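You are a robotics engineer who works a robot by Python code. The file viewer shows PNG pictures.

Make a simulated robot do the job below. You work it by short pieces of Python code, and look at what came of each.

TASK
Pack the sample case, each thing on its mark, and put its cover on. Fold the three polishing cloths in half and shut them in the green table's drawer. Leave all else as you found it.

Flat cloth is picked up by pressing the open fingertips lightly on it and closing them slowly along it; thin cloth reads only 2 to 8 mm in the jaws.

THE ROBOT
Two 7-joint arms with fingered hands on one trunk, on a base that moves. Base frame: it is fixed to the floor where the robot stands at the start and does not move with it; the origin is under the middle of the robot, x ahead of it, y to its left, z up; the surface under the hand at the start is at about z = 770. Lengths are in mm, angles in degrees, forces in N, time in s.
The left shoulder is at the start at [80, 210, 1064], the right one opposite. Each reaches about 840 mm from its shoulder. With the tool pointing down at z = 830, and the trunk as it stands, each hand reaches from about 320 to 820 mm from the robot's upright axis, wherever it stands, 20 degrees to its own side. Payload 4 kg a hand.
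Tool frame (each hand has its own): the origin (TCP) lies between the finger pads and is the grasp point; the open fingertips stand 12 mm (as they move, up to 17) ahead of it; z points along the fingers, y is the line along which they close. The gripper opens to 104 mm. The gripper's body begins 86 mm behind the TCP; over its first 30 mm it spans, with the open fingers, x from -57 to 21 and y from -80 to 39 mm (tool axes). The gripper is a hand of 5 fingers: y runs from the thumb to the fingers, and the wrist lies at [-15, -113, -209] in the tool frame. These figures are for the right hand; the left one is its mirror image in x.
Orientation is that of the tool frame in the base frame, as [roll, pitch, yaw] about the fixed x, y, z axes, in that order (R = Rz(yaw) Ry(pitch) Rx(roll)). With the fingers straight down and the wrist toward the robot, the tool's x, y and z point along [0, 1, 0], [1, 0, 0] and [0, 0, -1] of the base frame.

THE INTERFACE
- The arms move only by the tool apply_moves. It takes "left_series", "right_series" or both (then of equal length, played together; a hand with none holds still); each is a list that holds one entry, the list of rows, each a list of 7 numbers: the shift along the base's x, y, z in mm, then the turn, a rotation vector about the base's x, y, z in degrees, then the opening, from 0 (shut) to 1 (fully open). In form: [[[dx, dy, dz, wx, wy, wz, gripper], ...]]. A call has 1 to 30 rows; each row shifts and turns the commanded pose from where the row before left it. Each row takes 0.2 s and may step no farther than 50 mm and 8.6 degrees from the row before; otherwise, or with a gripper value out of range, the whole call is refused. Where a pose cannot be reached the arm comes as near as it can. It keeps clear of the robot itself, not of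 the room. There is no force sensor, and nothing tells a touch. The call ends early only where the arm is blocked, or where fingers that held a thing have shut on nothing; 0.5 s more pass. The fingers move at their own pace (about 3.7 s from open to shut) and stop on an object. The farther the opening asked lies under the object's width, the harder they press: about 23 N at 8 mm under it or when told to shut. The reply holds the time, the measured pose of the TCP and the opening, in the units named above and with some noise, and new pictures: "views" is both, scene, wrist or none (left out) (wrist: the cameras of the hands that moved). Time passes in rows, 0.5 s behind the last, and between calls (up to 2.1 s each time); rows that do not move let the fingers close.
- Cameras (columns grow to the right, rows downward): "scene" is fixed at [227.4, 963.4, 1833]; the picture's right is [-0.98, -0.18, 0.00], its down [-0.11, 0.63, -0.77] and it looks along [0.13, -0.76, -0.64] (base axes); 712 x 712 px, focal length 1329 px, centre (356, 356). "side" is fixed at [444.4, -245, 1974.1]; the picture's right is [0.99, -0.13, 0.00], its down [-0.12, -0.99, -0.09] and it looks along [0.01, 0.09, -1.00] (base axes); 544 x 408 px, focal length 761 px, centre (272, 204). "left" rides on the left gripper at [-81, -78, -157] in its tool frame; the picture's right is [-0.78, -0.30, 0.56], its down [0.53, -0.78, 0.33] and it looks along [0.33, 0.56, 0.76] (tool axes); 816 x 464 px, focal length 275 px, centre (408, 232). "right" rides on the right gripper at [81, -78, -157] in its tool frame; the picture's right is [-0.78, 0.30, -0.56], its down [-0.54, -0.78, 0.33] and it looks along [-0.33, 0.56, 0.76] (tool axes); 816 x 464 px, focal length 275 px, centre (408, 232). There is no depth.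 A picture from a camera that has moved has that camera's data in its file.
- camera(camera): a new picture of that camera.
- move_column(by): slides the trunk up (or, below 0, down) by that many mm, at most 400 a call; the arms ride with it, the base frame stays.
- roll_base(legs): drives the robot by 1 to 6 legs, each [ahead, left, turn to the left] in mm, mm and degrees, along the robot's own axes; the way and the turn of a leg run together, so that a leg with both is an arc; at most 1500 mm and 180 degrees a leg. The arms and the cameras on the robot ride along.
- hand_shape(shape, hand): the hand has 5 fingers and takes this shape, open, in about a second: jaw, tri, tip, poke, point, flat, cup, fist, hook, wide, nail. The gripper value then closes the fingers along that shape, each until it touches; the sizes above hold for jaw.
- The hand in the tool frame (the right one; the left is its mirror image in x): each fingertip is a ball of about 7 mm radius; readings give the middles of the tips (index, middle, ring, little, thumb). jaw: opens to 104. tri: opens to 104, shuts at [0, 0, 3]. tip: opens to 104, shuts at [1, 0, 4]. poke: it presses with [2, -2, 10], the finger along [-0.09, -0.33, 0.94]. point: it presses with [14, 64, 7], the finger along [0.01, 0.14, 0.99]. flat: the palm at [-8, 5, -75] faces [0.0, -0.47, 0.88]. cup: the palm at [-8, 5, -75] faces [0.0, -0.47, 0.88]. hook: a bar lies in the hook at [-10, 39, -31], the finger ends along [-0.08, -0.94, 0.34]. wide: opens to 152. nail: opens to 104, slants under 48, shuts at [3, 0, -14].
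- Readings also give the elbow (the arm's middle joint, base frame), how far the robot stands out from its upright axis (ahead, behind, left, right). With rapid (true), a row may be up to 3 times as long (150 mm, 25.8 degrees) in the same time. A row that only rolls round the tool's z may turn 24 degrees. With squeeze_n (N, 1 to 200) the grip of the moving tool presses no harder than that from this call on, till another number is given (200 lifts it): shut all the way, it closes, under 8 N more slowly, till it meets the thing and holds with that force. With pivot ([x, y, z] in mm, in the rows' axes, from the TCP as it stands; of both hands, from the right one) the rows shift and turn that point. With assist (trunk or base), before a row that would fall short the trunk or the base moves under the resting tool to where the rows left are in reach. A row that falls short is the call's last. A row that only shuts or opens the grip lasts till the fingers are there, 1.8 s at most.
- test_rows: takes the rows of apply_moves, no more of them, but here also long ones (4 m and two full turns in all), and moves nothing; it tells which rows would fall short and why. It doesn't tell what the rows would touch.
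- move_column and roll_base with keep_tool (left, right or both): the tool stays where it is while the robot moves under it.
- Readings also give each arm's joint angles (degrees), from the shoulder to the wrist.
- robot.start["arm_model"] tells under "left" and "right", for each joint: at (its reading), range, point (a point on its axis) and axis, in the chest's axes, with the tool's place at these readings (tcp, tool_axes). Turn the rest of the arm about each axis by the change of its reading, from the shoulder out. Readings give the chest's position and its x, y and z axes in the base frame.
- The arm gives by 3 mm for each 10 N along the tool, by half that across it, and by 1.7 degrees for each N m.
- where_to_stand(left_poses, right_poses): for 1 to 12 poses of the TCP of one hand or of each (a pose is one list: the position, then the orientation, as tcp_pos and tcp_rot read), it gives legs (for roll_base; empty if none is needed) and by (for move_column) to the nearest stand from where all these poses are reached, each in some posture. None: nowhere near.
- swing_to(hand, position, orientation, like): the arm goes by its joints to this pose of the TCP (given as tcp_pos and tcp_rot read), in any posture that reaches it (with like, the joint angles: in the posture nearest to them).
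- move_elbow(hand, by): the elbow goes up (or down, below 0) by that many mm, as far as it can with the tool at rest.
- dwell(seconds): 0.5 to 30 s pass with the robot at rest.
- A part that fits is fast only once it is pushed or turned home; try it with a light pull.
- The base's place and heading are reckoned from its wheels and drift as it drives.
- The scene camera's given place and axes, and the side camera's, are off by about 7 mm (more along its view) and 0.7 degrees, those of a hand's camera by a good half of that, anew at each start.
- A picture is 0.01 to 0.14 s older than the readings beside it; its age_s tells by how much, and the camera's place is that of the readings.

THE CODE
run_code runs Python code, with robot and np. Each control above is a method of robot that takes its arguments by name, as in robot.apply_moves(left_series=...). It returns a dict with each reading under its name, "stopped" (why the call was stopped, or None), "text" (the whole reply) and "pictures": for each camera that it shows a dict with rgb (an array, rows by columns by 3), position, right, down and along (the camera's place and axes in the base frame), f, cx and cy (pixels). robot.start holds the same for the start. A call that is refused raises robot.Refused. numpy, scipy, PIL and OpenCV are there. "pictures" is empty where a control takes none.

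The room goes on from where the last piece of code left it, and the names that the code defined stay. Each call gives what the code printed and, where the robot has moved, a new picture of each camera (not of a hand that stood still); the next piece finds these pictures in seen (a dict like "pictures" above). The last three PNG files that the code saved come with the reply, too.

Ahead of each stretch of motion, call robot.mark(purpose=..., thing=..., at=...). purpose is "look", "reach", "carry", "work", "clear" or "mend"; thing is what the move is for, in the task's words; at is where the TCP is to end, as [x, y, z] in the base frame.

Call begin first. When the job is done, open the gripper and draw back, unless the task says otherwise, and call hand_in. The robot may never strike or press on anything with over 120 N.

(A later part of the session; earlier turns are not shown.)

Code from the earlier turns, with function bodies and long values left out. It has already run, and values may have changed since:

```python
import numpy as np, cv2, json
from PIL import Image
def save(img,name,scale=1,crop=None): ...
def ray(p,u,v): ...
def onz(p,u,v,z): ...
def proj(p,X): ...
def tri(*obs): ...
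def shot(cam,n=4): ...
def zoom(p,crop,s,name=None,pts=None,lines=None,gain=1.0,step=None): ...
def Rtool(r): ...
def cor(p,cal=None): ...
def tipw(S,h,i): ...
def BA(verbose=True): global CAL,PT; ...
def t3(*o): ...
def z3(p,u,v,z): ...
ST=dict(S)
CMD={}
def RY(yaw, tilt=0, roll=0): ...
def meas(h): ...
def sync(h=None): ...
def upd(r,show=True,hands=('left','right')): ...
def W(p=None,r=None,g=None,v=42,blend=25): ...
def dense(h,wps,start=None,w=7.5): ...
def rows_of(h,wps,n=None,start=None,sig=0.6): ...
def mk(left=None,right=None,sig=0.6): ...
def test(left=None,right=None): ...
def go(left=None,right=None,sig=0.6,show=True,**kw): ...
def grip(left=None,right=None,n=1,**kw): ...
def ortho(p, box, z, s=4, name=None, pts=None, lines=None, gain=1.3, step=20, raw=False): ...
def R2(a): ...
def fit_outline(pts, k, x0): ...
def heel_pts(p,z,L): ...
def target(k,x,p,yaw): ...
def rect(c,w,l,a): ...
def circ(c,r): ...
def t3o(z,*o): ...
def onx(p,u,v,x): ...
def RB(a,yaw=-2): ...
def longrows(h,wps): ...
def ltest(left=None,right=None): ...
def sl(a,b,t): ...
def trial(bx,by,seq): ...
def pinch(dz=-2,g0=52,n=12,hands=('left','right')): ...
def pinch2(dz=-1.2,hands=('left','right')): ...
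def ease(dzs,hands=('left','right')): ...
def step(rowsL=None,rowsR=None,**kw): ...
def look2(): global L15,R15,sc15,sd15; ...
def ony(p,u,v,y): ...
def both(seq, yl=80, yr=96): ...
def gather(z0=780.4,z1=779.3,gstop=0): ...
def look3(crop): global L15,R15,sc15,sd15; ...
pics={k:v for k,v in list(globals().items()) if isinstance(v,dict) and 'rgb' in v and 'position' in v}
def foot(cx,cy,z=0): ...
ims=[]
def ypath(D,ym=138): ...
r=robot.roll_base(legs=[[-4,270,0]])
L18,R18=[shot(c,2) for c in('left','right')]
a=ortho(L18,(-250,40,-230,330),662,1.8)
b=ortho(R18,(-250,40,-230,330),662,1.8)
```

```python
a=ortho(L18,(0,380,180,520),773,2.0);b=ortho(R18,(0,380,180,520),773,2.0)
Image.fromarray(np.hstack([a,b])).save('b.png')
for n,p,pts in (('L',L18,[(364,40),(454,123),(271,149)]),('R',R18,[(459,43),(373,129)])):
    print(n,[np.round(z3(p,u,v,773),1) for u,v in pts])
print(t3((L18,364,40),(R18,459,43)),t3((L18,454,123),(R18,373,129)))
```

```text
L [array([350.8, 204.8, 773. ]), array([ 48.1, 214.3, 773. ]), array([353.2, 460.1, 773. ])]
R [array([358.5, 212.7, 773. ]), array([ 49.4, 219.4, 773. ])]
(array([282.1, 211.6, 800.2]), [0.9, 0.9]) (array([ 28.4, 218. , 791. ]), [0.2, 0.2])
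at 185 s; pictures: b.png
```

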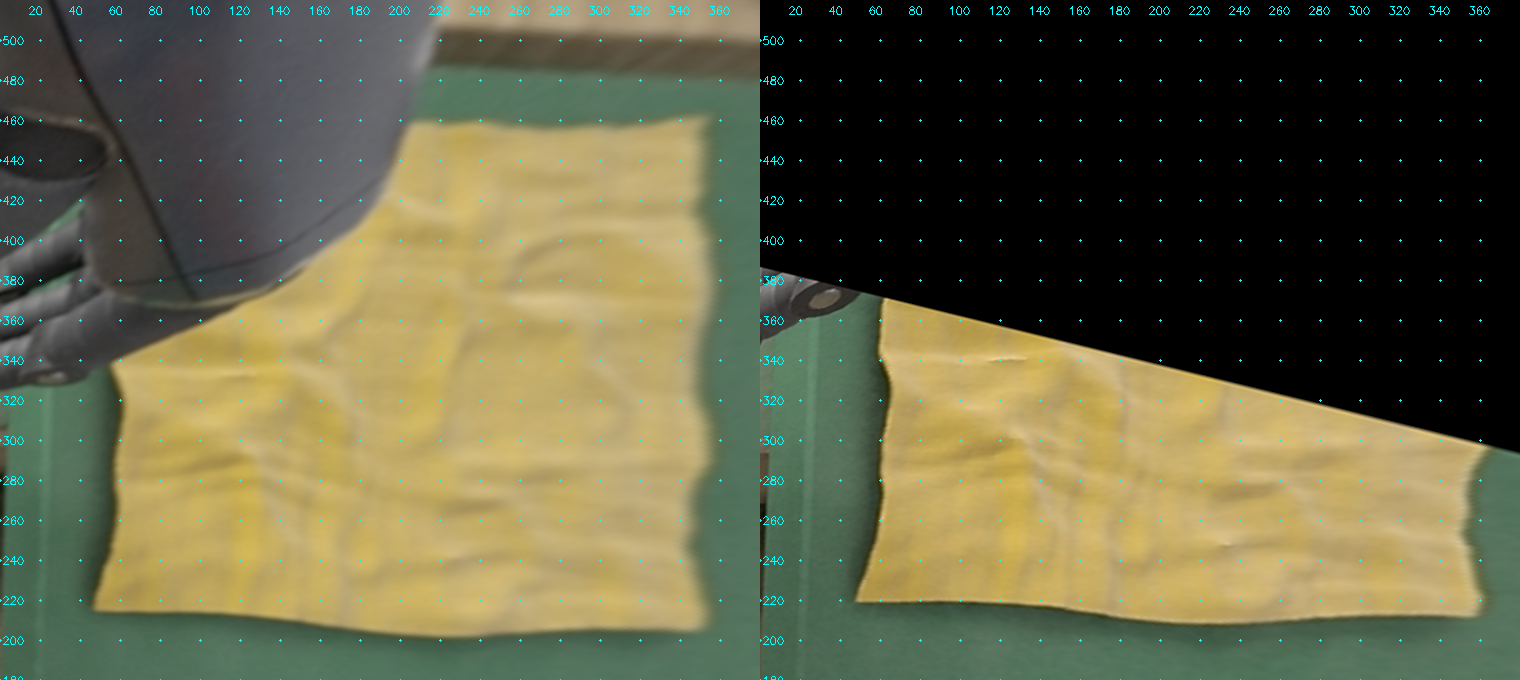

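```python
robot.mark(purpose='reach',thing='yellow polishing cloth',at=[197,337,780])
rl,rr=RY(81,0.3),RY(97,0.3)
go(left=[W([-20,360,860],None,45),W([150,425,868],rl,62),W([192,432,850],rl,62,v=25)],right=[W([-25,168,860],None,45),W([147,234,868],rr,62),W([189,241,850],rr,62,v=25)])
L19,R19,sc19,sd19=[shot(c,3) for c in('left','right','scene','side')]
a=ortho(L19,(0,380,180,520),775,2.0);b=ortho(R19,(0,380,180,520),775,2.0)
Image.fromarray(np.hstack([a,b])).save('b.png')
```

```text
left [192.0, 429.6, 850.4] [179.7, -0.1, 81.2] w 60.5 elb [-166.0, 309.0, 974.0] q [-18.2, 47.9, 49.9, 71.4, -12.6, -74.2, -39.0]
right [189.7, 239.1, 849.2] [179.8, -0.3, 97.1] w 60.5 elb [-69.0, -43.0, 1140.0] q [-1.3, 80.7, -102.5, 54.2, 54.9, -53.2, 65.2]
t 188.0 chest [-441.2, 182.1, 1184.1] base [-445.4, 180.7, -0.3]
left err [ 0.  -2.4  0.4] 0.2
right err [ 0.7 -1.9 -0.8] 0.3
at 188 s; pictures: scene, right, left, side, b.png
```

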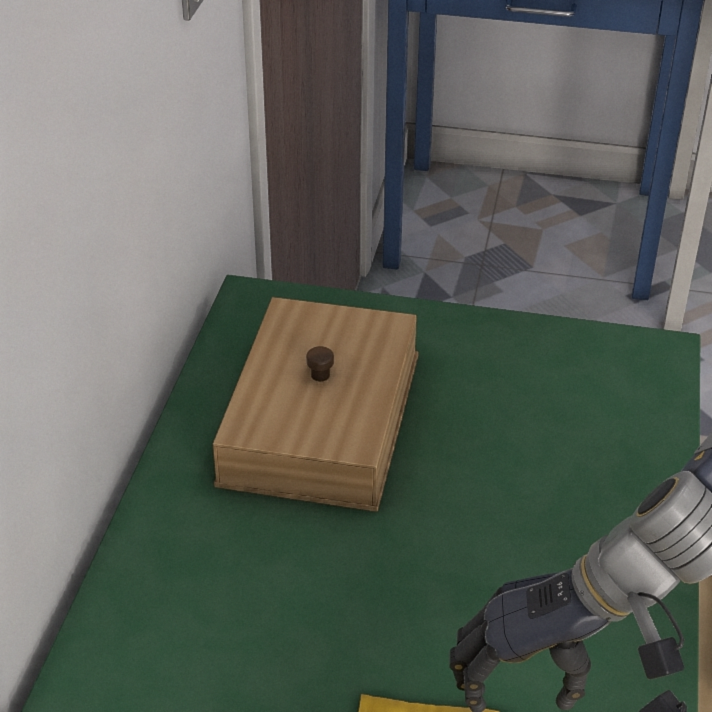

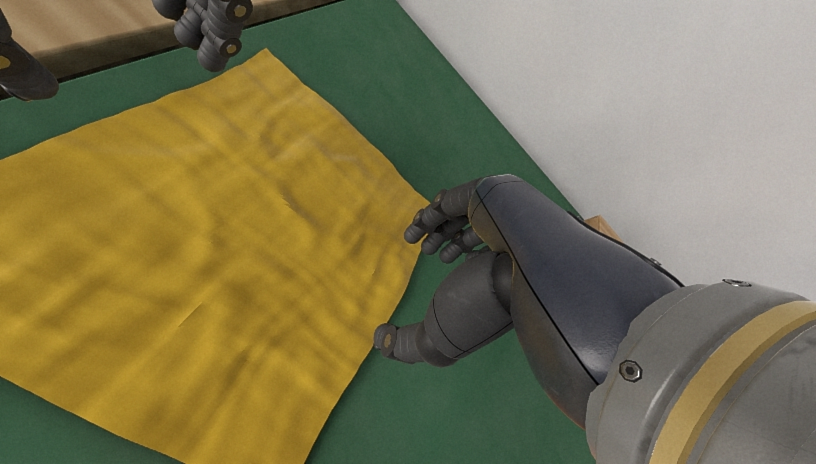

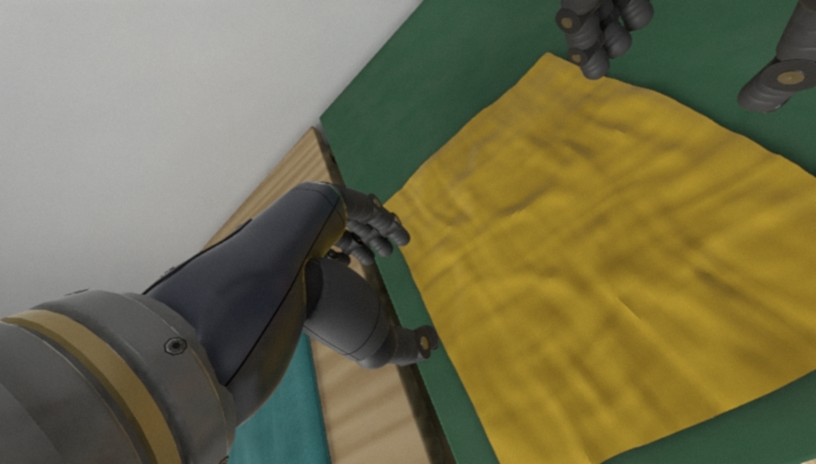

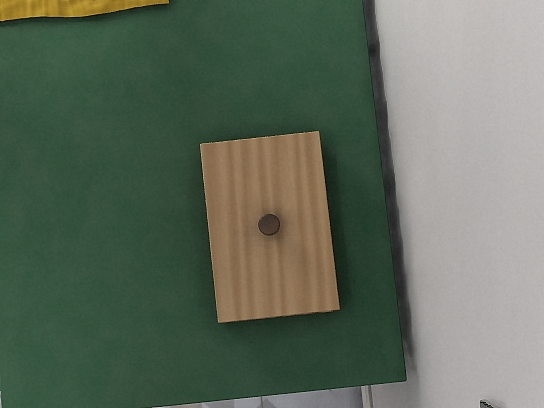

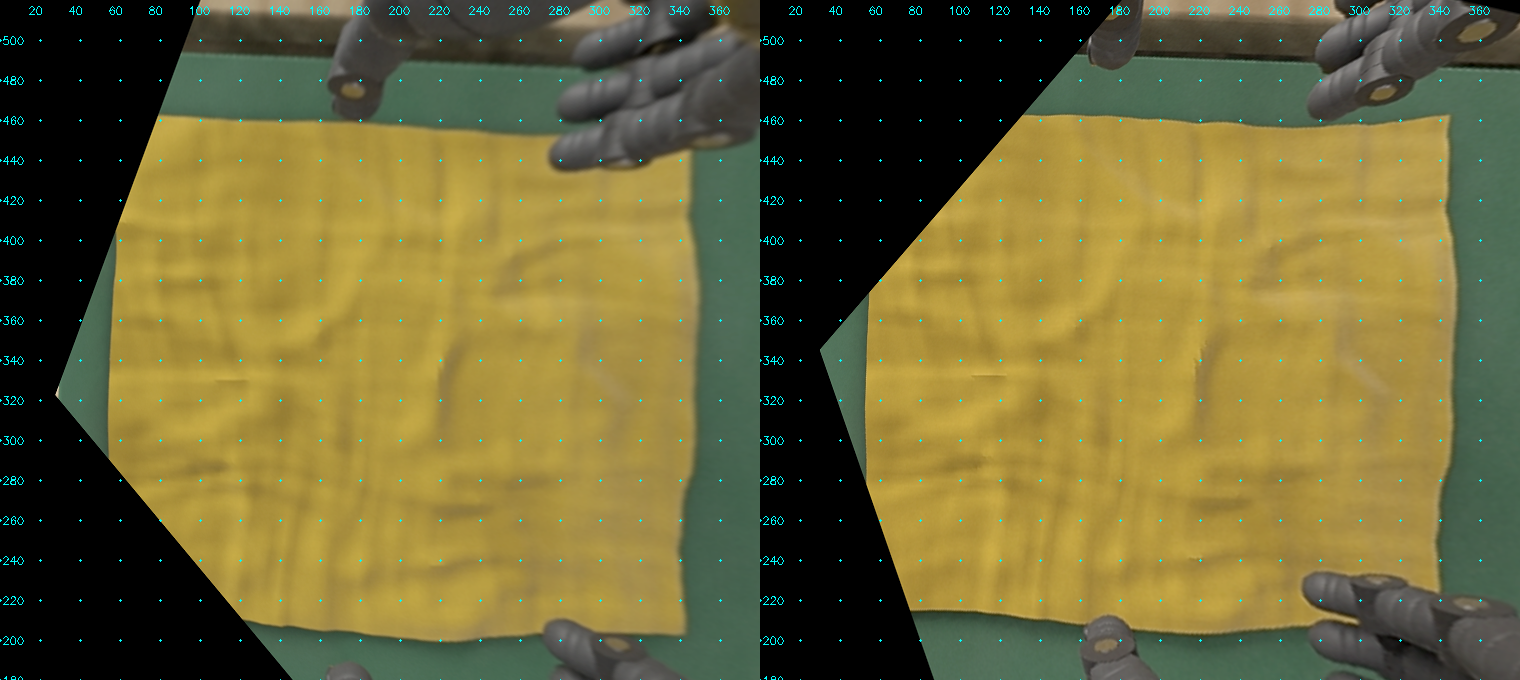

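```python
pl=np.array([202.,429.]);pr=np.array([197.,236.])
go(left=[W([*pl,793],v=15),W([*pl,780.6],v=5)],right=[W([*pr,793],v=15),W([*pr,780.6],v=5)])
robot.mark(purpose='work',thing='yellow polishing cloth',at=[199,332,779])
gather()
print(ST['left_grip_width'],ST['right_grip_width'],ST['left_tcp_pos'],ST['right_tcp_pos'])
look3((400,540,712,712))
```

```text
left [202.5, 426.3, 782.2] [179.6, -0.1, 81.2] w 60.8 elb [-176.0, 319.0, 960.0] q [-16.4, 44.5, 50.2, 61.3, -9.8, -62.5, -39.7]
right [197.4, 234.1, 781.8] [179.8, -0.3, 97.2] w 60.8 elb [-77.0, -26.0, 1103.0] q [-4.7, 73.6, -104.6, 44.2, 52.5, -45.2, 64.6]
t 190.0 chest [-442.0, 182.0, 1182.9] base [-445.4, 180.7, -0.3]
left err [ 0.5 -2.7  1.6] 0.2
right err [ 0.4 -1.9  1.2] 0.4
left [202.2, 425.1, 782.4] 179.5 w 5.1 err [ 0.2 -3.9  3.1] tips [[10.7, 4.6], [8.0, 2.1], [5.7, -0.5], [4.5, -3.4]]
right [197.1, 235.1, 781.1] 179.6 w 8.6 err [ 0.1 -0.9  1.8] tips [[12.9, 3.3], [9.6, 3.5], [6.7, 0.8], [-3.6, -0.1]]
5.1 8.6 [202.2, 425.1, 782.4] [197.1, 235.1, 781.1]
at 198 s; pictures: scene, right, left, side, a.png, b.png
```

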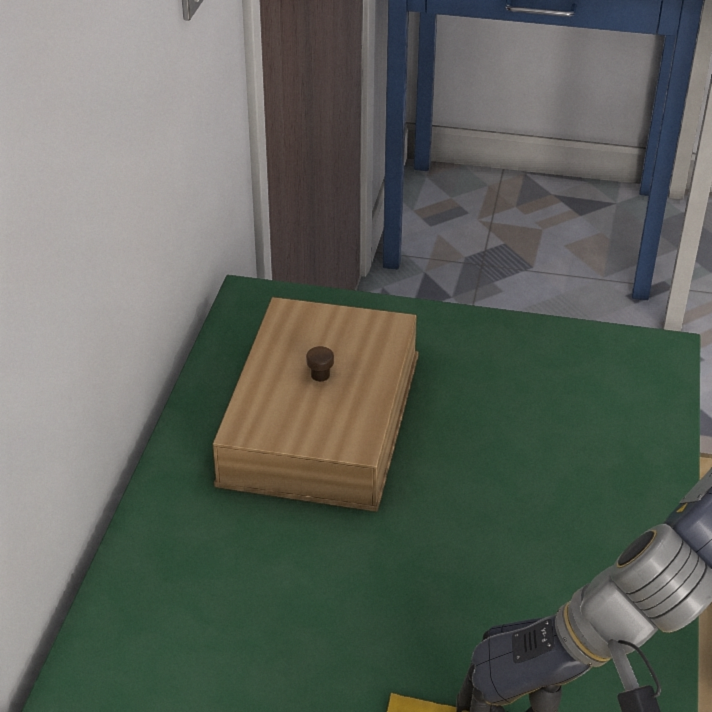

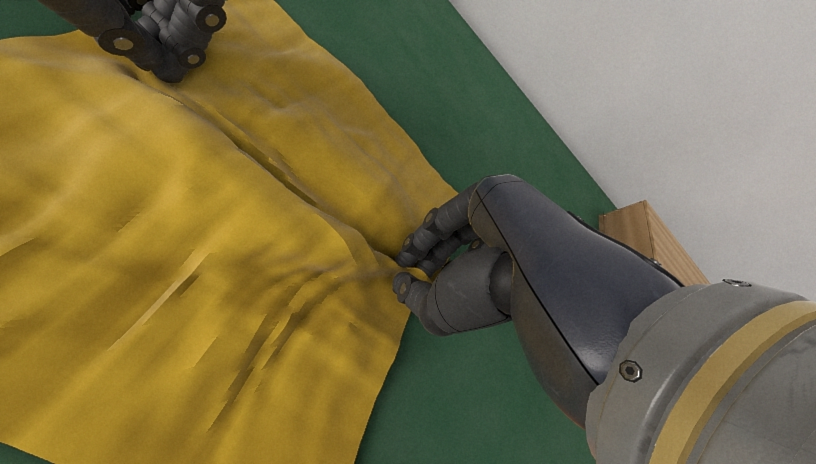

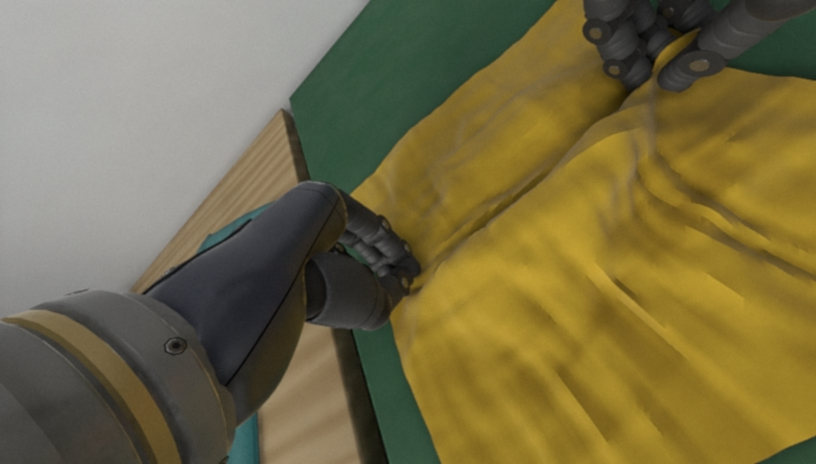

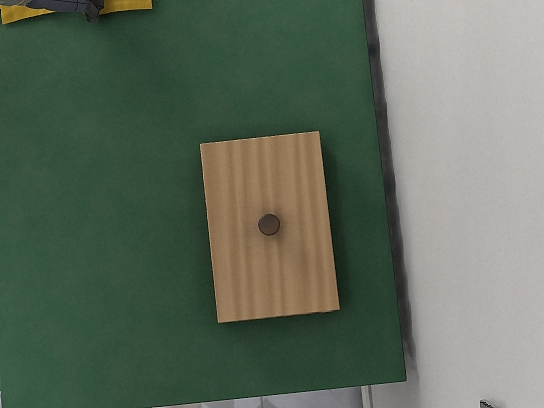

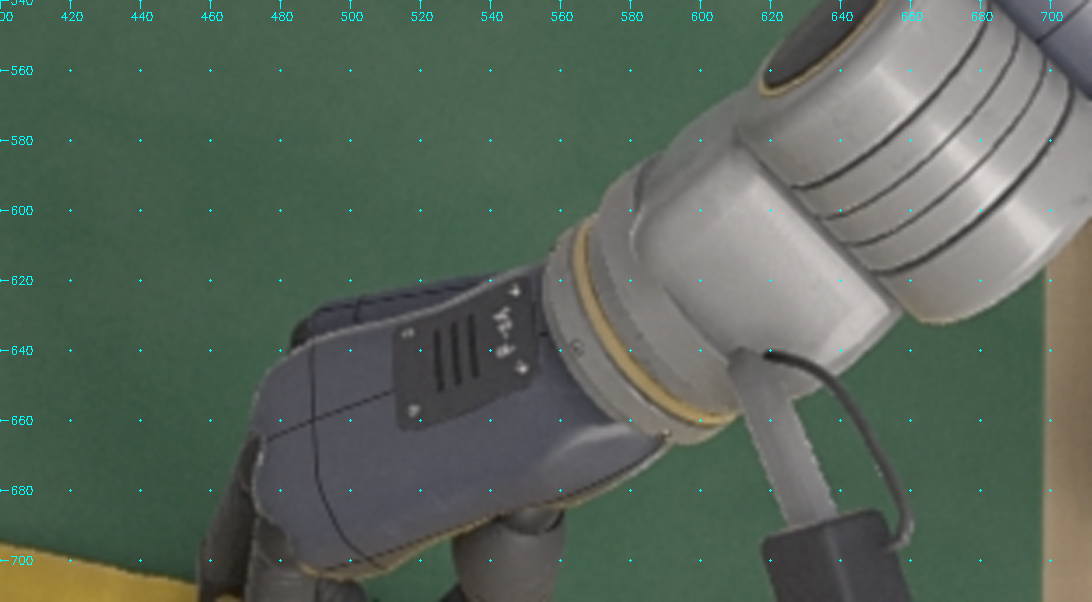

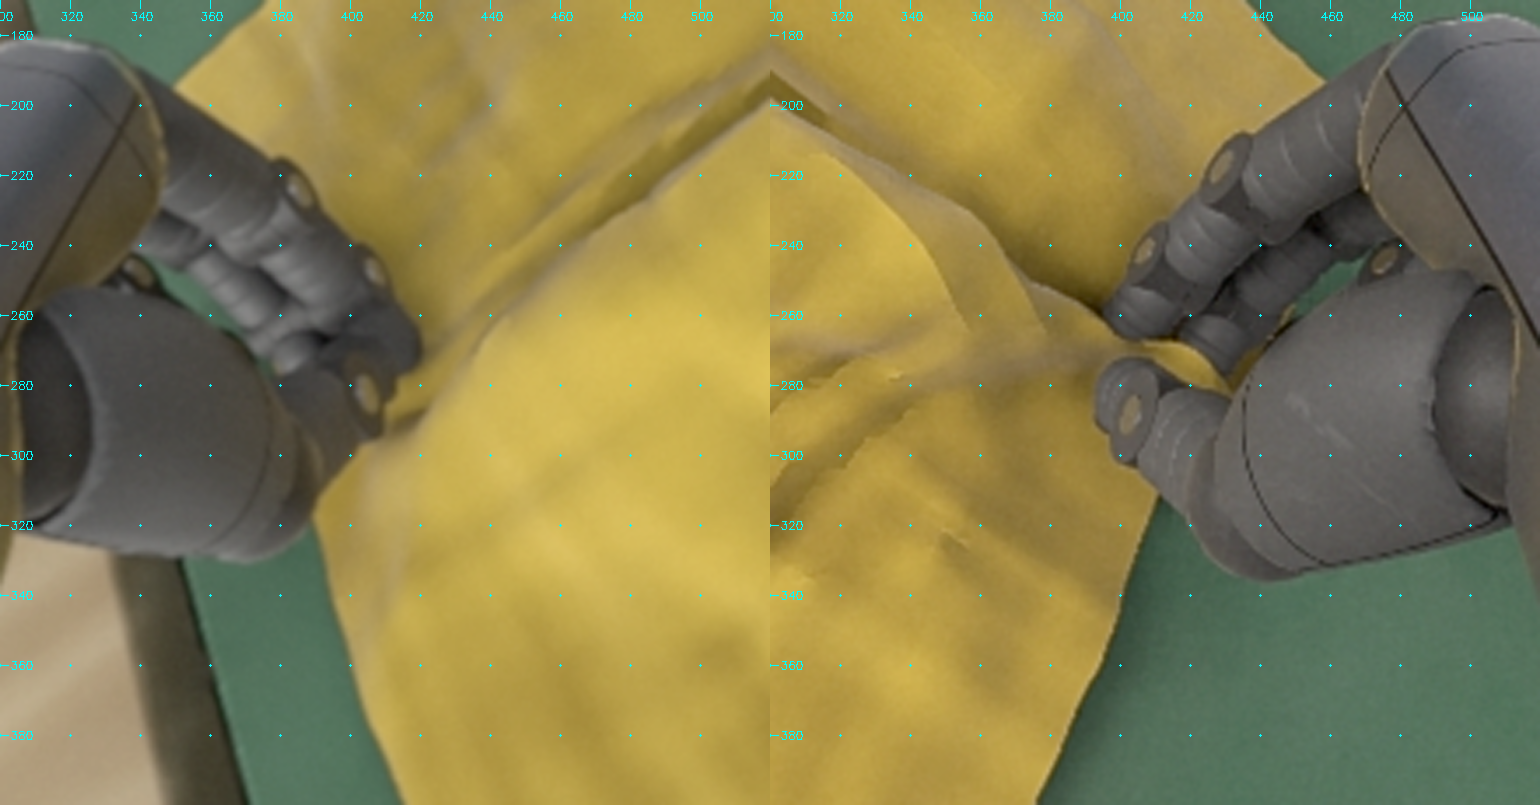

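```python
L20,R20=[shot(c,5) for c in('left','right')]
zoom(R20,(60,0,260,130),6,'a.png',gain=1.6)
a=ortho(L20,(0,380,180,520),775,2.0);b=ortho(R20,(0,380,180,520),775,2.0)
Image.fromarray(np.hstack([a,b])).save('b.png')
print(ST['left_fingertips'],ST['right_fingertips'])
print([np.round(tipw(ST,'left',i),1) for i in range(5)])
print([np.round(tipw(ST,'right',i),1) for i in range(5)])
```

```text
[[-6.4, 10.7, 4.6], [10.6, 8.0, 2.1], [27.6, 5.7, -0.5], [41.9, 6.7, -10.9], [0.2, 4.5, -3.4]] [[5.5, 12.9, 3.3], [-11.7, 9.6, 3.5], [-26.6, 6.7, 0.8], [-42.7, 8.7, -12.1], [0.7, -3.6, -0.1]]
[array([211.8, 417.1, 777.9]), array([211.7, 434.3, 780.4]), array([212.1, 451.5, 782.9]), array([215.1, 465.5, 793.4]), array([206.6, 424.6, 785.8])]
[array([209.2, 242.2, 777.9]), array([208.1, 224.7, 777.6]), array([207.1, 209.6, 780.1]), array([211.1, 193.7, 792.9]), array([193.4, 235.3, 781.2])]
at 198 s; pictures: a.png, b.png
```

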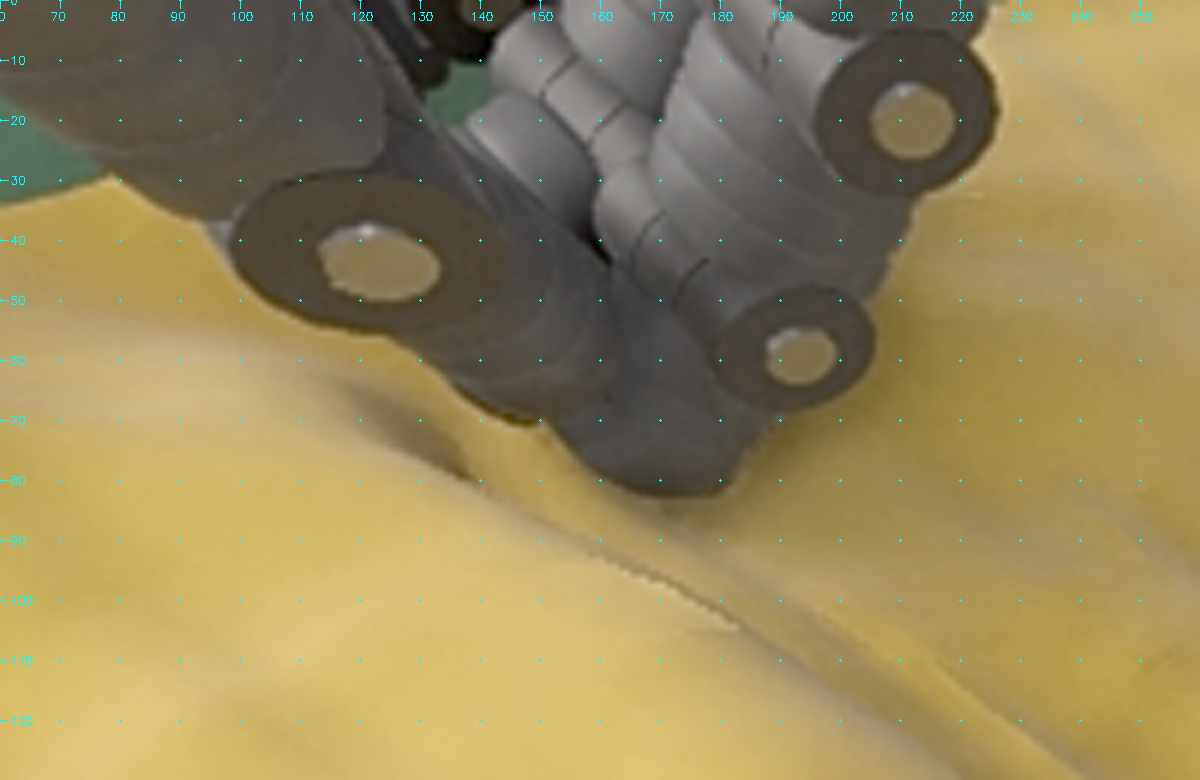

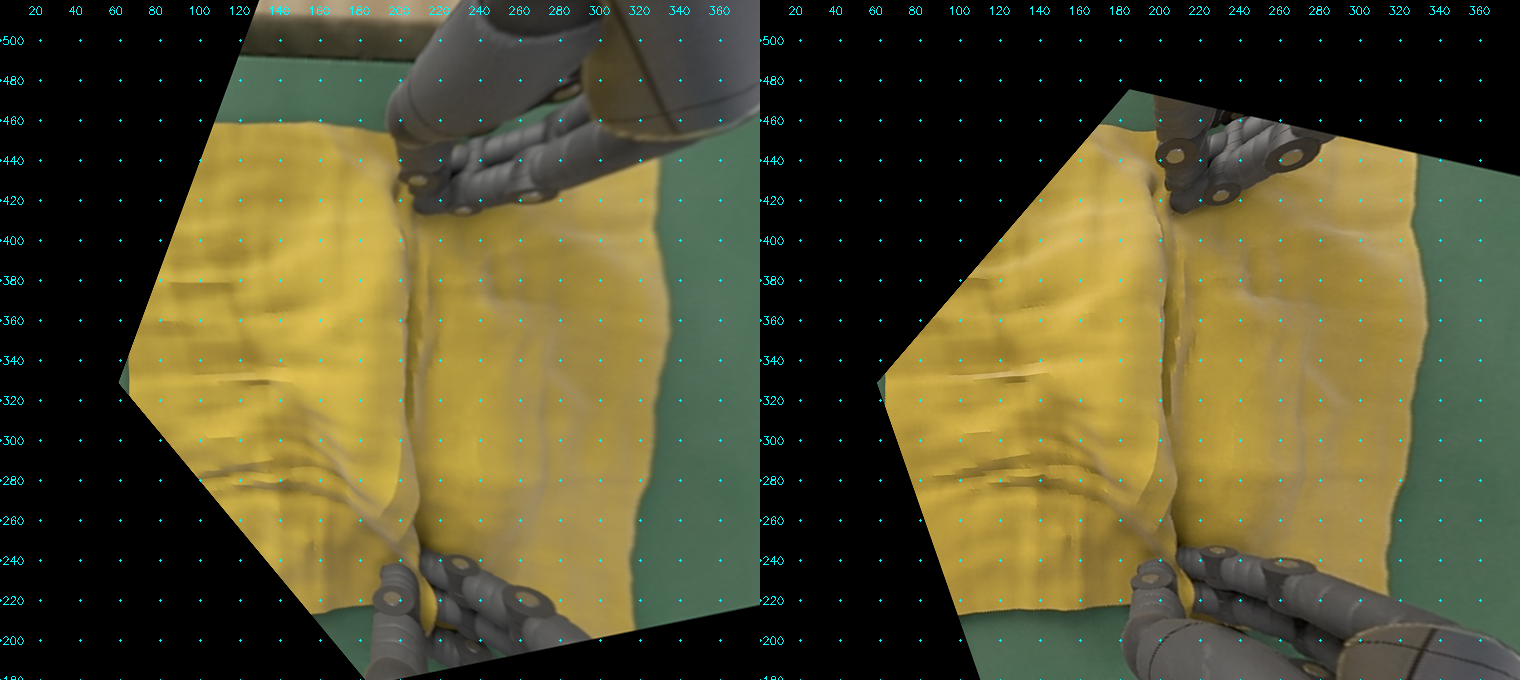

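```python
box=(40,380,190,480);s=3
def og(p):
    b,X,Y=ortho(p,box,776,s,raw=True);g=b.astype('f4')[...,:2].mean(-1);m=(b[...,0].astype(int)-b[...,2]>45)
    g=cv2.GaussianBlur(g,(0,0),1.5)-cv2.GaussianBlur(g,(0,0),14);return g,m,b
ims=[]
for pa,pb in((L19,L20),(R19,R20)):
    A,ma,ba=og(pa);B,mb,bb=og(pb)
    ims.append(np.hstack([np.clip(128+9*A,0,255),np.clip(128+9*B,0,255)]).astype(np.uint8))
    f=lambda x,y:(int((x-box[0])*s),int((box[3]-y)*s))
    for y in (235,260,290,330,370,400,430):
        out=[]
        for x in (100,125,150,250,290):
            u,v=f(x,y);k=18*s
            T=A[v-k:v+k,u-k:u+k]
            if not ma[v-k:v+k,u-k:u+k].all(): out.append(None);continue
            v0,u0=max(v-k-12*s,0),max(u-k-35*s,0)
            S=B[v0:v+k+12*s,u0:u+k+35*s]
            c=cv2.matchTemplate(S,T,cv2.TM_CCOEFF_NORMED);_,mx,_,l=cv2.minMaxLoc(c)
            out.append((x,round((l[0]+u0-(u-k))/s,1),round(-(l[1]+v0-(v-k))/s,1),round(mx,2)))
        print(y,out)
    print()
Image.fromarray(ims[0]).save('a.png');Image.fromarray(ims[1]).save('b.png')
```

```text
235 [None, None, (150, 28.0, 1.0, 0.34), (250, 34.3, 11.7, 0.3), (290, 28.0, -9.3, 0.52)]
260 [None, (125, 17.3, 1.7, 0.56), (150, 17.3, 3.3, 0.46), (250, -15.3, 1.0, 0.39), (290, -9.7, -5.0, 0.47)]
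290 [(100, 23.0, 1.0, 0.61), (125, 14.7, 0.7, 0.73), (150, 12.0, 2.3, 0.5), (250, 0.0, -5.3, 0.66), (290, -32.3, -6.0, 0.57)]
330 [(100, 9.7, -0.3, 0.84), (125, 10.0, 0.0, 0.87), (150, 6.3, 0.0, 0.81), (250, -15.3, -1.3, 0.78), (290, -16.0, -4.3, 0.7)]
370 [(100, 8.0, -2.0, 0.9), (125, 7.0, -0.7, 0.79), (150, 7.7, 1.7, 0.79), (250, -13.0, -0.7, 0.7), (290, -15.7, -4.7, 0.68)]
400 [(100, 11.7, -2.7, 0.67), (125, 6.7, -1.3, 0.82), (150, 6.7, 2.7, 0.81), (250, -14.3, -5.3, 0.39), (290, -13.7, -4.0, 0.64)]
430 [(100, 24.0, 0.7, 0.53), (125, 5.3, -1.7, 0.92), (150, 6.0, 0.0, 0.81), (250, 27.0, 5.7, 0.39), None]

235 [(100, 19.7, 0.0, 0.93), (125, 19.3, 1.7, 0.87), (150, -2.3, 1.3, 0.41), (250, -10.3, -1.0, 0.25), None]
260 [(100, 17.0, -1.0, 0.84), (125, 17.3, 0.3, 0.77), (150, 17.0, 1.7, 0.42), (250, 17.3, 10.7, 0.43), (290, -23.0, -4.7, 0.39)]
290 [(100, 15.0, -1.0, 0.77), (125, 14.7, 0.3, 0.76), (150, 12.0, 1.0, 0.6), (250, -16.3, -3.0, 0.71), (290, -16.3, -4.7, 0.66)]
330 [(100, 10.3, -1.0, 0.8), (125, 10.0, -0.7, 0.83), (150, 7.0, 1.0, 0.74), (250, -15.3, -2.0, 0.69), (290, -17.3, -6.7, 0.67)]
370 [(100, 35.0, -11.0, 0.51), (125, 7.0, -0.7, 0.66), (150, 7.0, 5.0, 0.77), (250, -12.7, -1.0, 0.64), (290, -15.7, -6.7, 0.6)]
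400 [None, (125, 5.0, -1.0, 0.23), (150, 7.3, 3.3, 0.57), (250, 18.0, 4.0, 0.37), (290, -15.7, -4.0, 0.69)]
430 [None, None, (150, -26.3, 7.7, 0.31), (250, -6.0, 4.0, 0.33), (290, 29.0, -7.3, 0.46)]
at 198 s; pictures: none, as the robot has not moved
```

```python
robot.mark(purpose='mend',thing='yellow polishing cloth',at=[194,428,780])
rl=RY(81,2.0)
go(left=[W([202,429,791],None,10,v=6),W([195,430,793],rl,62,v=8)])
grip(left=62)
L21,R21=[shot(c,4) for c in('left','right')]
a=ortho(L21,(0,380,180,520),775,2.0);b=ortho(R21,(0,380,180,520),775,2.0)
Image.fromarray(np.hstack([a,b])).save('b.png')
print([np.round(tipw(ST,'left',i),1) for i in range(5)],ST['right_grip_width'])
def disp(pa,pb,ys=(330,370,400,430),xs=(100,125,150,250,290)):
    A,ma,ba=og(pa);B,mb,bb=og(pb)
    f=lambda x,y:(int((x-box[0])*s),int((box[3]-y)*s))
    for y in ys:
        out=[]
        for x in xs:
            u,v=f(x,y);k=18*s
            T=A[v-k:v+k,u-k:u+k]
            if not ma[v-k:v+k,u-k:u+k].all(): out.append(None);continue
            v0,u0=max(v-k-12*s,0),max(u-k-35*s,0)
            S=B[v0:v+k+12*s,u0:u+k+35*s]
            c=cv2.matchTemplate(S,T,cv2.TM_CCOEFF_NORMED);_,mx,_,l=cv2.minMaxLoc(c)
            out.append((x,round((l[0]+u0-(u-k))/s,1),round(-(l[1]+v0-(v-k))/s,1),round(mx,2)))
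        print(y,out)
disp(L19,L21)
```

```text
left [194.7, 427.2, 792.6] [178.0, -0.3, 81.2] w 59.3 elb [-185.0, 316.0, 954.0] q [-18.1, 42.6, 50.5, 66.1, -7.9, -63.9, -40.2]
t 199.5 chest [-442.6, 182.3, 1182.8] base [-445.4, 180.7, -0.3]
left err [-0.3 -2.8 -0.4] 0.4
left [194.9, 426.9, 792.7] [178.1, -0.3, 81.2] w 61.6 elb [-185.0, 316.0, 954.0] q [-18.0, 42.7, 50.5, 66.0, -7.9, -64.0, -40.1]
t 199.9 chest [-442.6, 181.9, 1182.8] base [-445.4, 180.7, -0.3]
[[-5.9, 37.5, 4.8], [10.7, 37.6, 4.0], [28.3, 38.9, -0.1], [41.8, 40.4, -11.5], [0.7, -38.7, 3.2]]
[array([231.2, 415.3, 789.1]), array([233.8, 431.7, 790. ]), array([237.6, 448.9, 794.2]), array([240.8, 462. , 805.8]), array([156.9, 433.5, 788.2])] 3.1
330 [(100, 9.3, -0.3, 0.83), (125, 10.0, 0.3, 0.84), (150, 6.3, -1.0, 0.8), (250, -14.7, -2.0, 0.7), (290, -13.7, -6.0, 0.67)]
370 [(100, 8.3, -2.0, 0.9), (125, 6.7, -1.0, 0.78), (150, 8.0, 1.3, 0.82), (250, -12.3, -1.0, 0.78), (290, -27.7, -3.0, 0.67)]
400 [(100, 6.7, -3.0, 0.89), (125, 5.3, -1.3, 0.75), (150, 6.7, 2.7, 0.74), (250, -16.0, -5.0, 0.37), (290, 6.0, -4.3, 0.59)]
430 [(100, 23.3, 0.7, 0.4), (125, 3.7, -2.0, 0.63), (150, -8.7, 10.7, 0.31), (250, -30.3, -7.3, 0.41), None]
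at 200 s; pictures: scene, right, left, side, b.png
```

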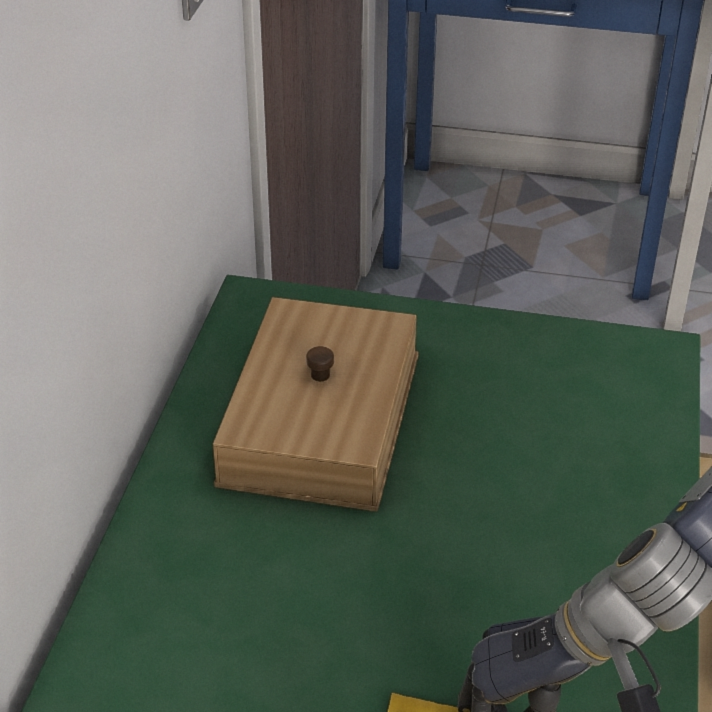

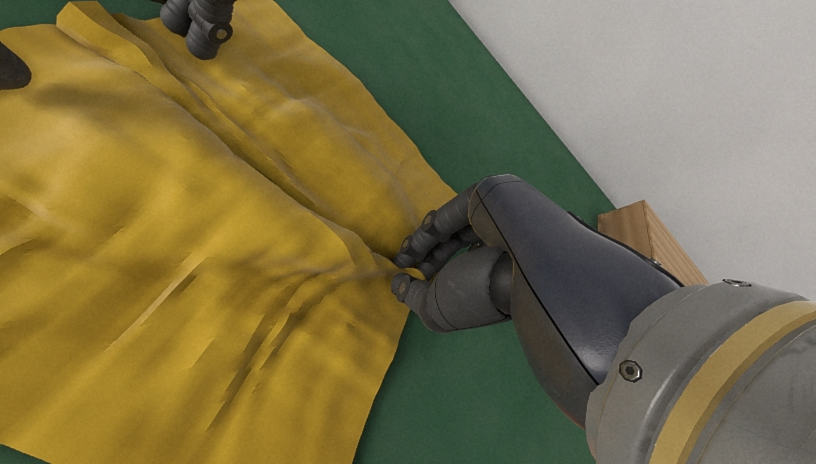

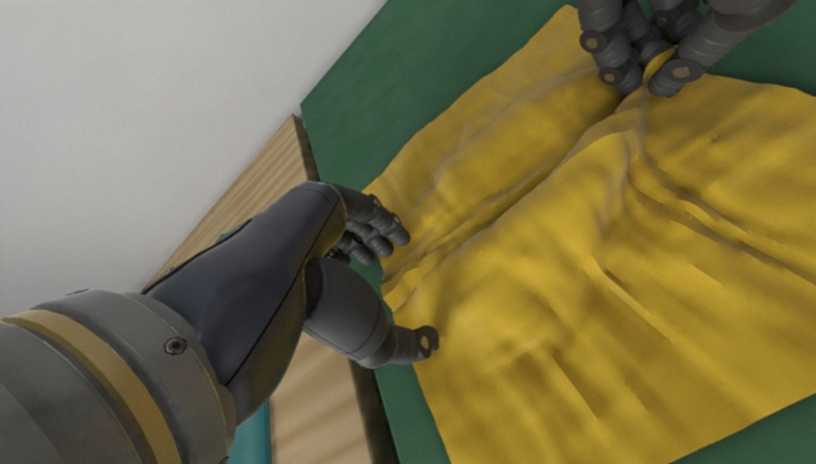

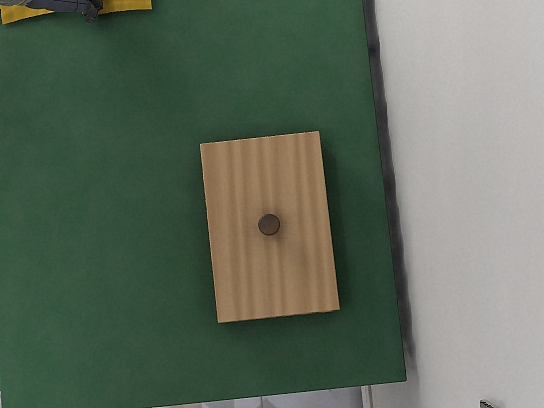

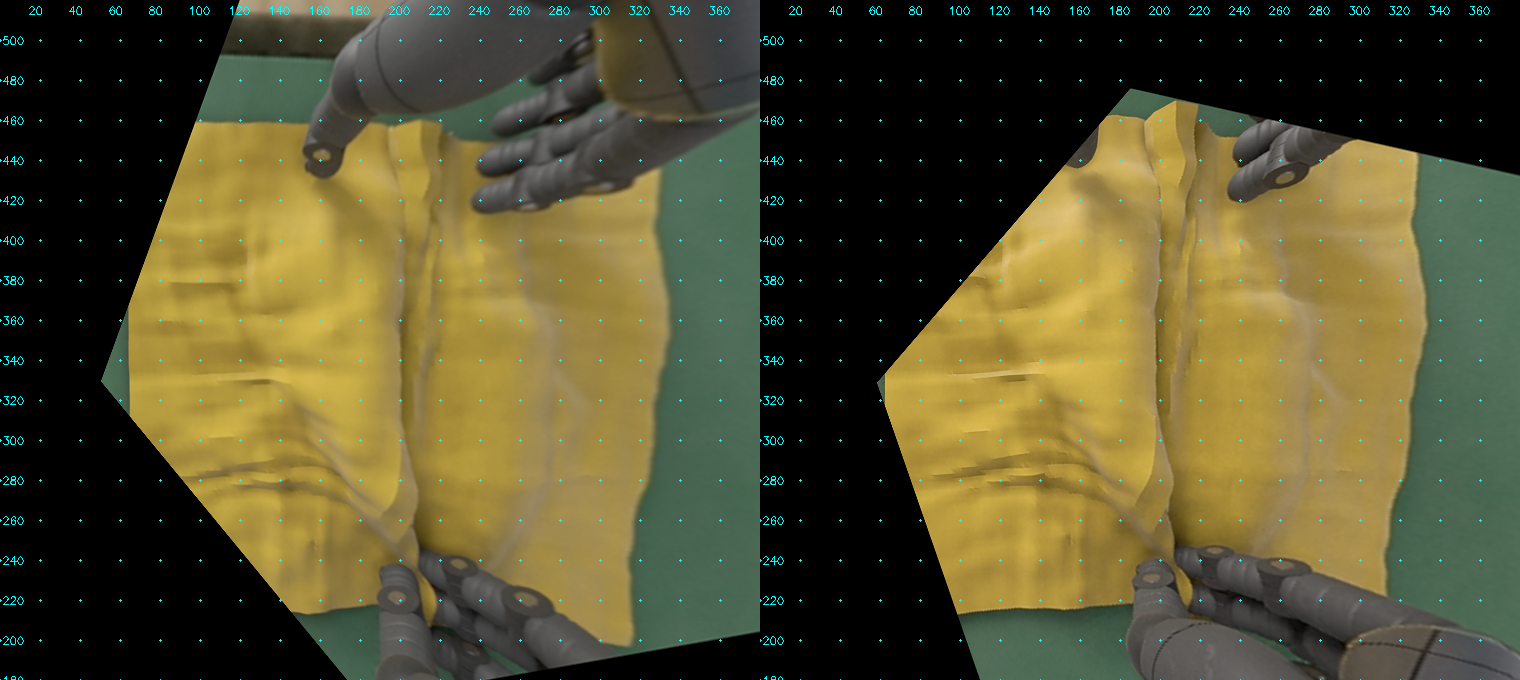

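```python
go(left=[W([194.5,430,780.6],v=5)])
print([np.round(tipw(ST,'left',i),1) for i in range(5)])
gather()
print(ST['left_grip_width'],ST['right_grip_width'],ST['left_tcp_pos'],ST['right_tcp_pos'])
L22,R22=[shot(c,4) for c in('left','right')]
zoom(R22,(60,0,260,130),6,'a.png',gain=1.6)
a=ortho(L22,(0,380,180,520),775,2.0);b=ortho(R22,(0,380,180,520),775,2.0)
Image.fromarray(np.hstack([a,b])).save('b.png')
disp(L19,L22)
```

```text
left [194.7, 426.9, 783.2] [178.1, -0.4, 81.3] w 61.6 elb [-185.0, 314.0, 955.0] q [-18.3, 42.6, 52.0, 64.6, -8.2, -62.2, -41.0]
t 201.3 chest [-443.1, 181.7, 1183.6] base [-445.4, 180.7, -0.3]
left err [ 0.2 -3.1  2.6] 0.5
[array([231. , 415.4, 779.6]), array([233.6, 431.8, 780.5]), array([237.4, 449. , 784.8]), array([240.5, 462.1, 796.3]), array([155.1, 432.9, 779. ])]
left [196.2, 425.5, 782.8] 177.6 w 4.7 err [ 1.7 -4.5  3.5] tips [[11.6, 5.4], [7.2, 2.9], [3.9, -0.4], [-1.6, -0.6]]
right [197.1, 235.4, 782.0] 179.5 w 3.1 err [ 0.1 -0.6  2.7] tips [[9.9, 3.4], [9.1, 4.2], [3.4, 1.4], [-3.2, 1.3]]
4.7 3.1 [196.2, 425.5, 782.8] [197.1, 235.4, 782.0]
330 [(100, 27.3, 2.3, 0.79), (125, 25.3, 2.0, 0.7), (150, 25.3, 0.7, 0.65), (250, 25.7, 5.0, 0.44), (290, -20.7, -5.3, 0.58)]
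370 [(100, 33.0, 2.3, 0.79), (125, 32.3, 0.0, 0.67), (150, 23.7, -0.7, 0.4), (250, -9.3, -2.0, 0.49), (290, -22.7, -4.3, 0.77)]
400 [(100, 35.0, 2.0, 0.74), (125, 35.0, -1.3, 0.76), (150, 1.7, -4.7, 0.34), (250, 31.7, 2.3, 0.28), (290, -21.3, -4.7, 0.75)]
430 [(100, 35.0, -0.3, 0.49), (125, 35.0, -2.3, 0.68), (150, 25.7, 5.3, 0.35), (250, 25.0, 8.0, 0.36), None]
at 207 s; pictures: scene, left, side, a.png, b.png
```

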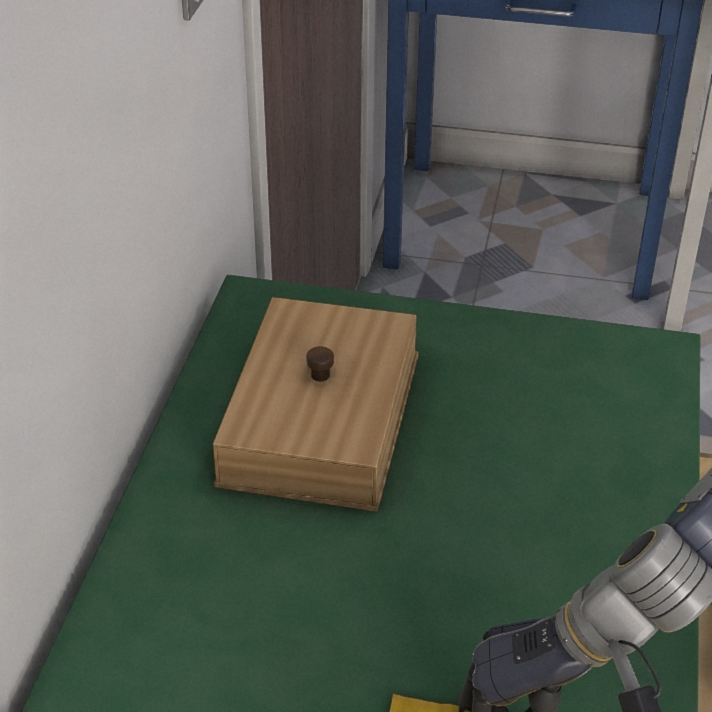

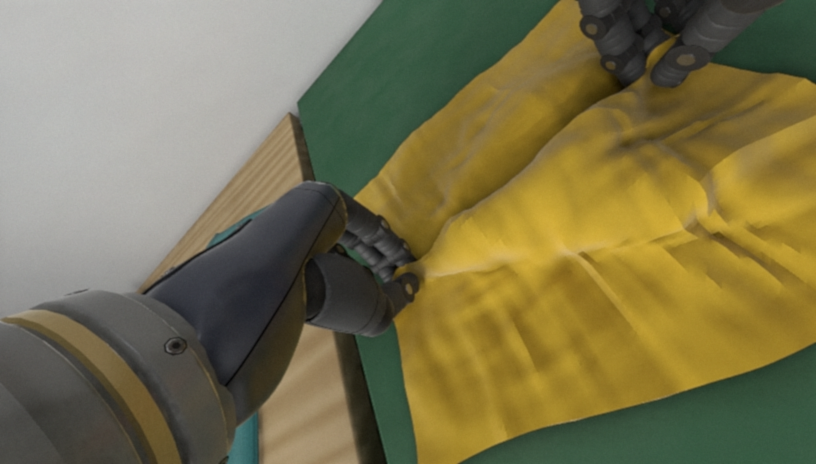

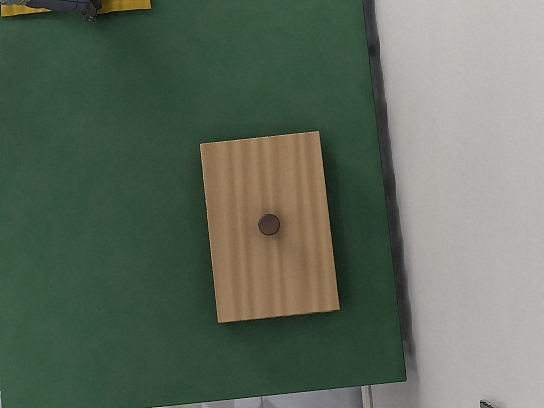

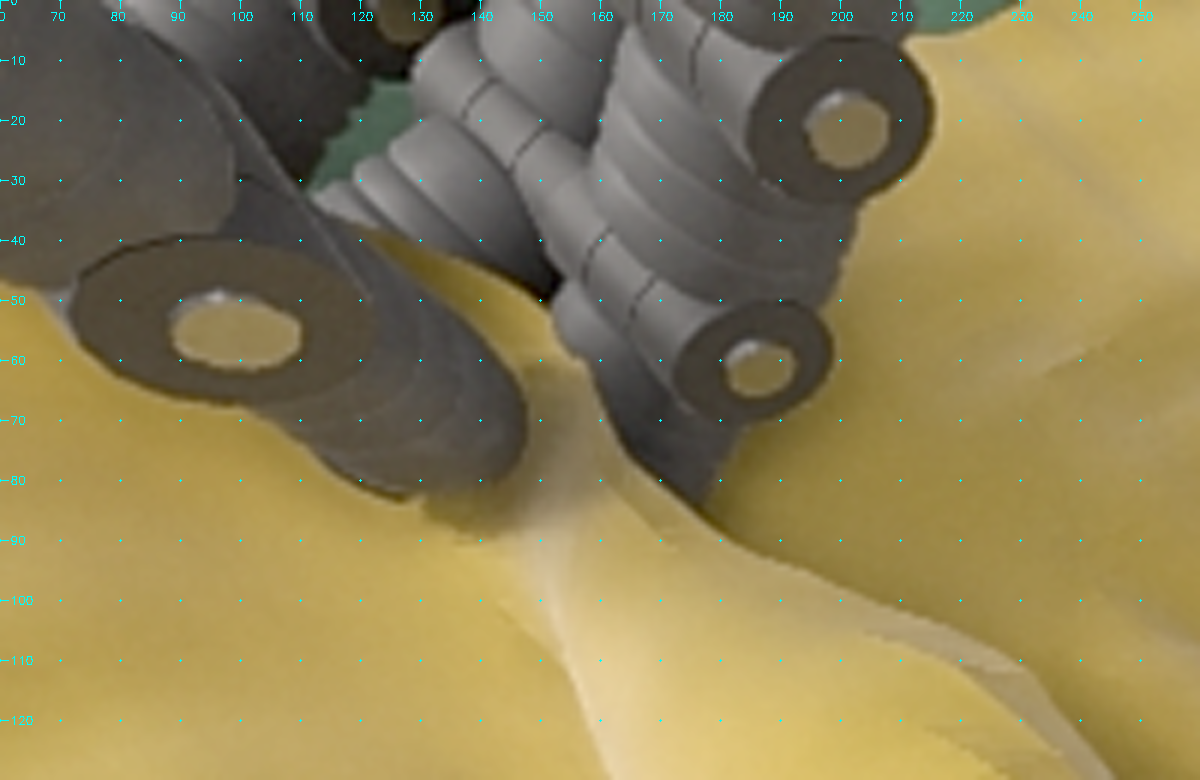

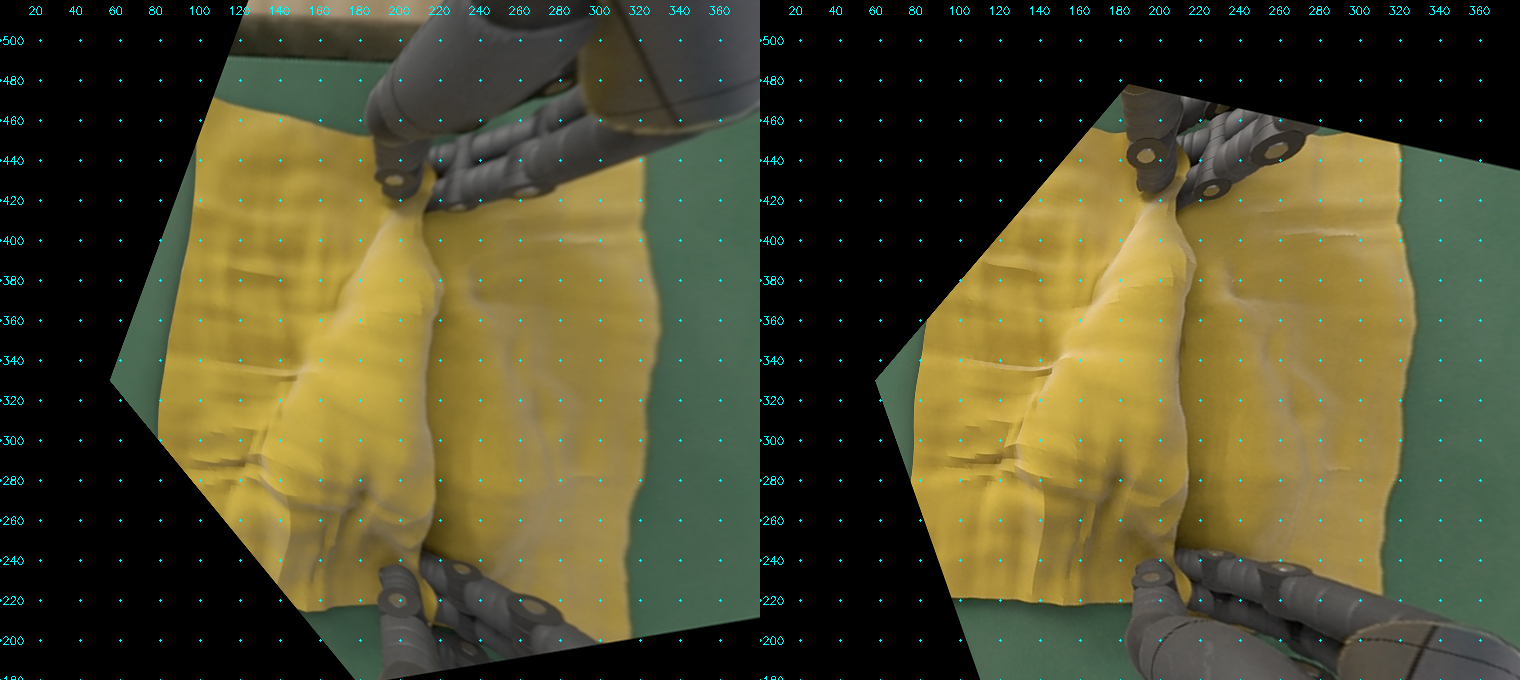

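```python
robot.mark(purpose='mend',thing='yellow polishing cloth',at=[186,236,780])
rows=[[0,0,0.15,g] for g in np.arange(9,52,5.5)]+[[0,0,3,56],[0,0,4,60],[0,0,3,62]]
r=step([[0,0,0,0]]*len(rows),rows)
L23,R23=[shot(c,4) for c in('left','right')]
a=ortho(L23,(0,380,180,520),775,2.0);b=ortho(R23,(0,380,180,520),775,2.0)
Image.fromarray(np.hstack([a,b])).save('b.png')
print([np.round(tipw(ST,'right',i),1) for i in range(5)],ST['left_grip_width'],ST['right_fingertips'])
disp(R19,R23,ys=(235,260,290),xs=(100,125,150,290,310))
```

```text
left [196.5, 425.7, 782.8] 177.6 w 4.7 err [ 2.  -4.3  3.5] tips [[11.6, 5.4], [7.2, 2.9], [3.9, -0.4], [-1.6, -0.6]]
right [196.8, 233.6, 789.4] 179.8 w 53.8 err [-0.2 -2.4 -1.1] tips [[34.5, 3.9], [36.2, 3.9], [37.2, 0.5], [-32.8, 3.0]]
[array([230.3, 244.2, 785.7]), array([234. , 228. , 785.6]), array([237.2, 210.3, 788.9]), array([240.4, 197. , 801.2]), array([164.3, 229.5, 786.3])] 4.7 [[6.4, 34.5, 3.9], [-10.2, 36.2, 3.9], [-28.1, 37.2, 0.5], [-41.6, 38.8, -11.9], [-0.1, -32.8, 3.0]]
235 [(100, 12.3, 4.0, 0.66), (125, 8.7, -3.0, 0.56), (150, -25.3, 1.0, 0.47), None, None]
260 [(100, 12.0, 3.3, 0.43), (125, 10.0, 3.0, 0.55), (150, 19.7, 12.0, 0.42), (290, -14.3, -0.7, 0.37), (310, -20.0, -5.3, 0.26)]
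290 [(100, 15.3, 4.0, 0.61), (125, 13.3, 4.0, 0.54), (150, 23.0, 12.0, 0.59), (290, -18.3, -2.7, 0.39), (310, -24.3, -3.3, 0.41)]
at 211 s; pictures: scene, right, side, b.png
```

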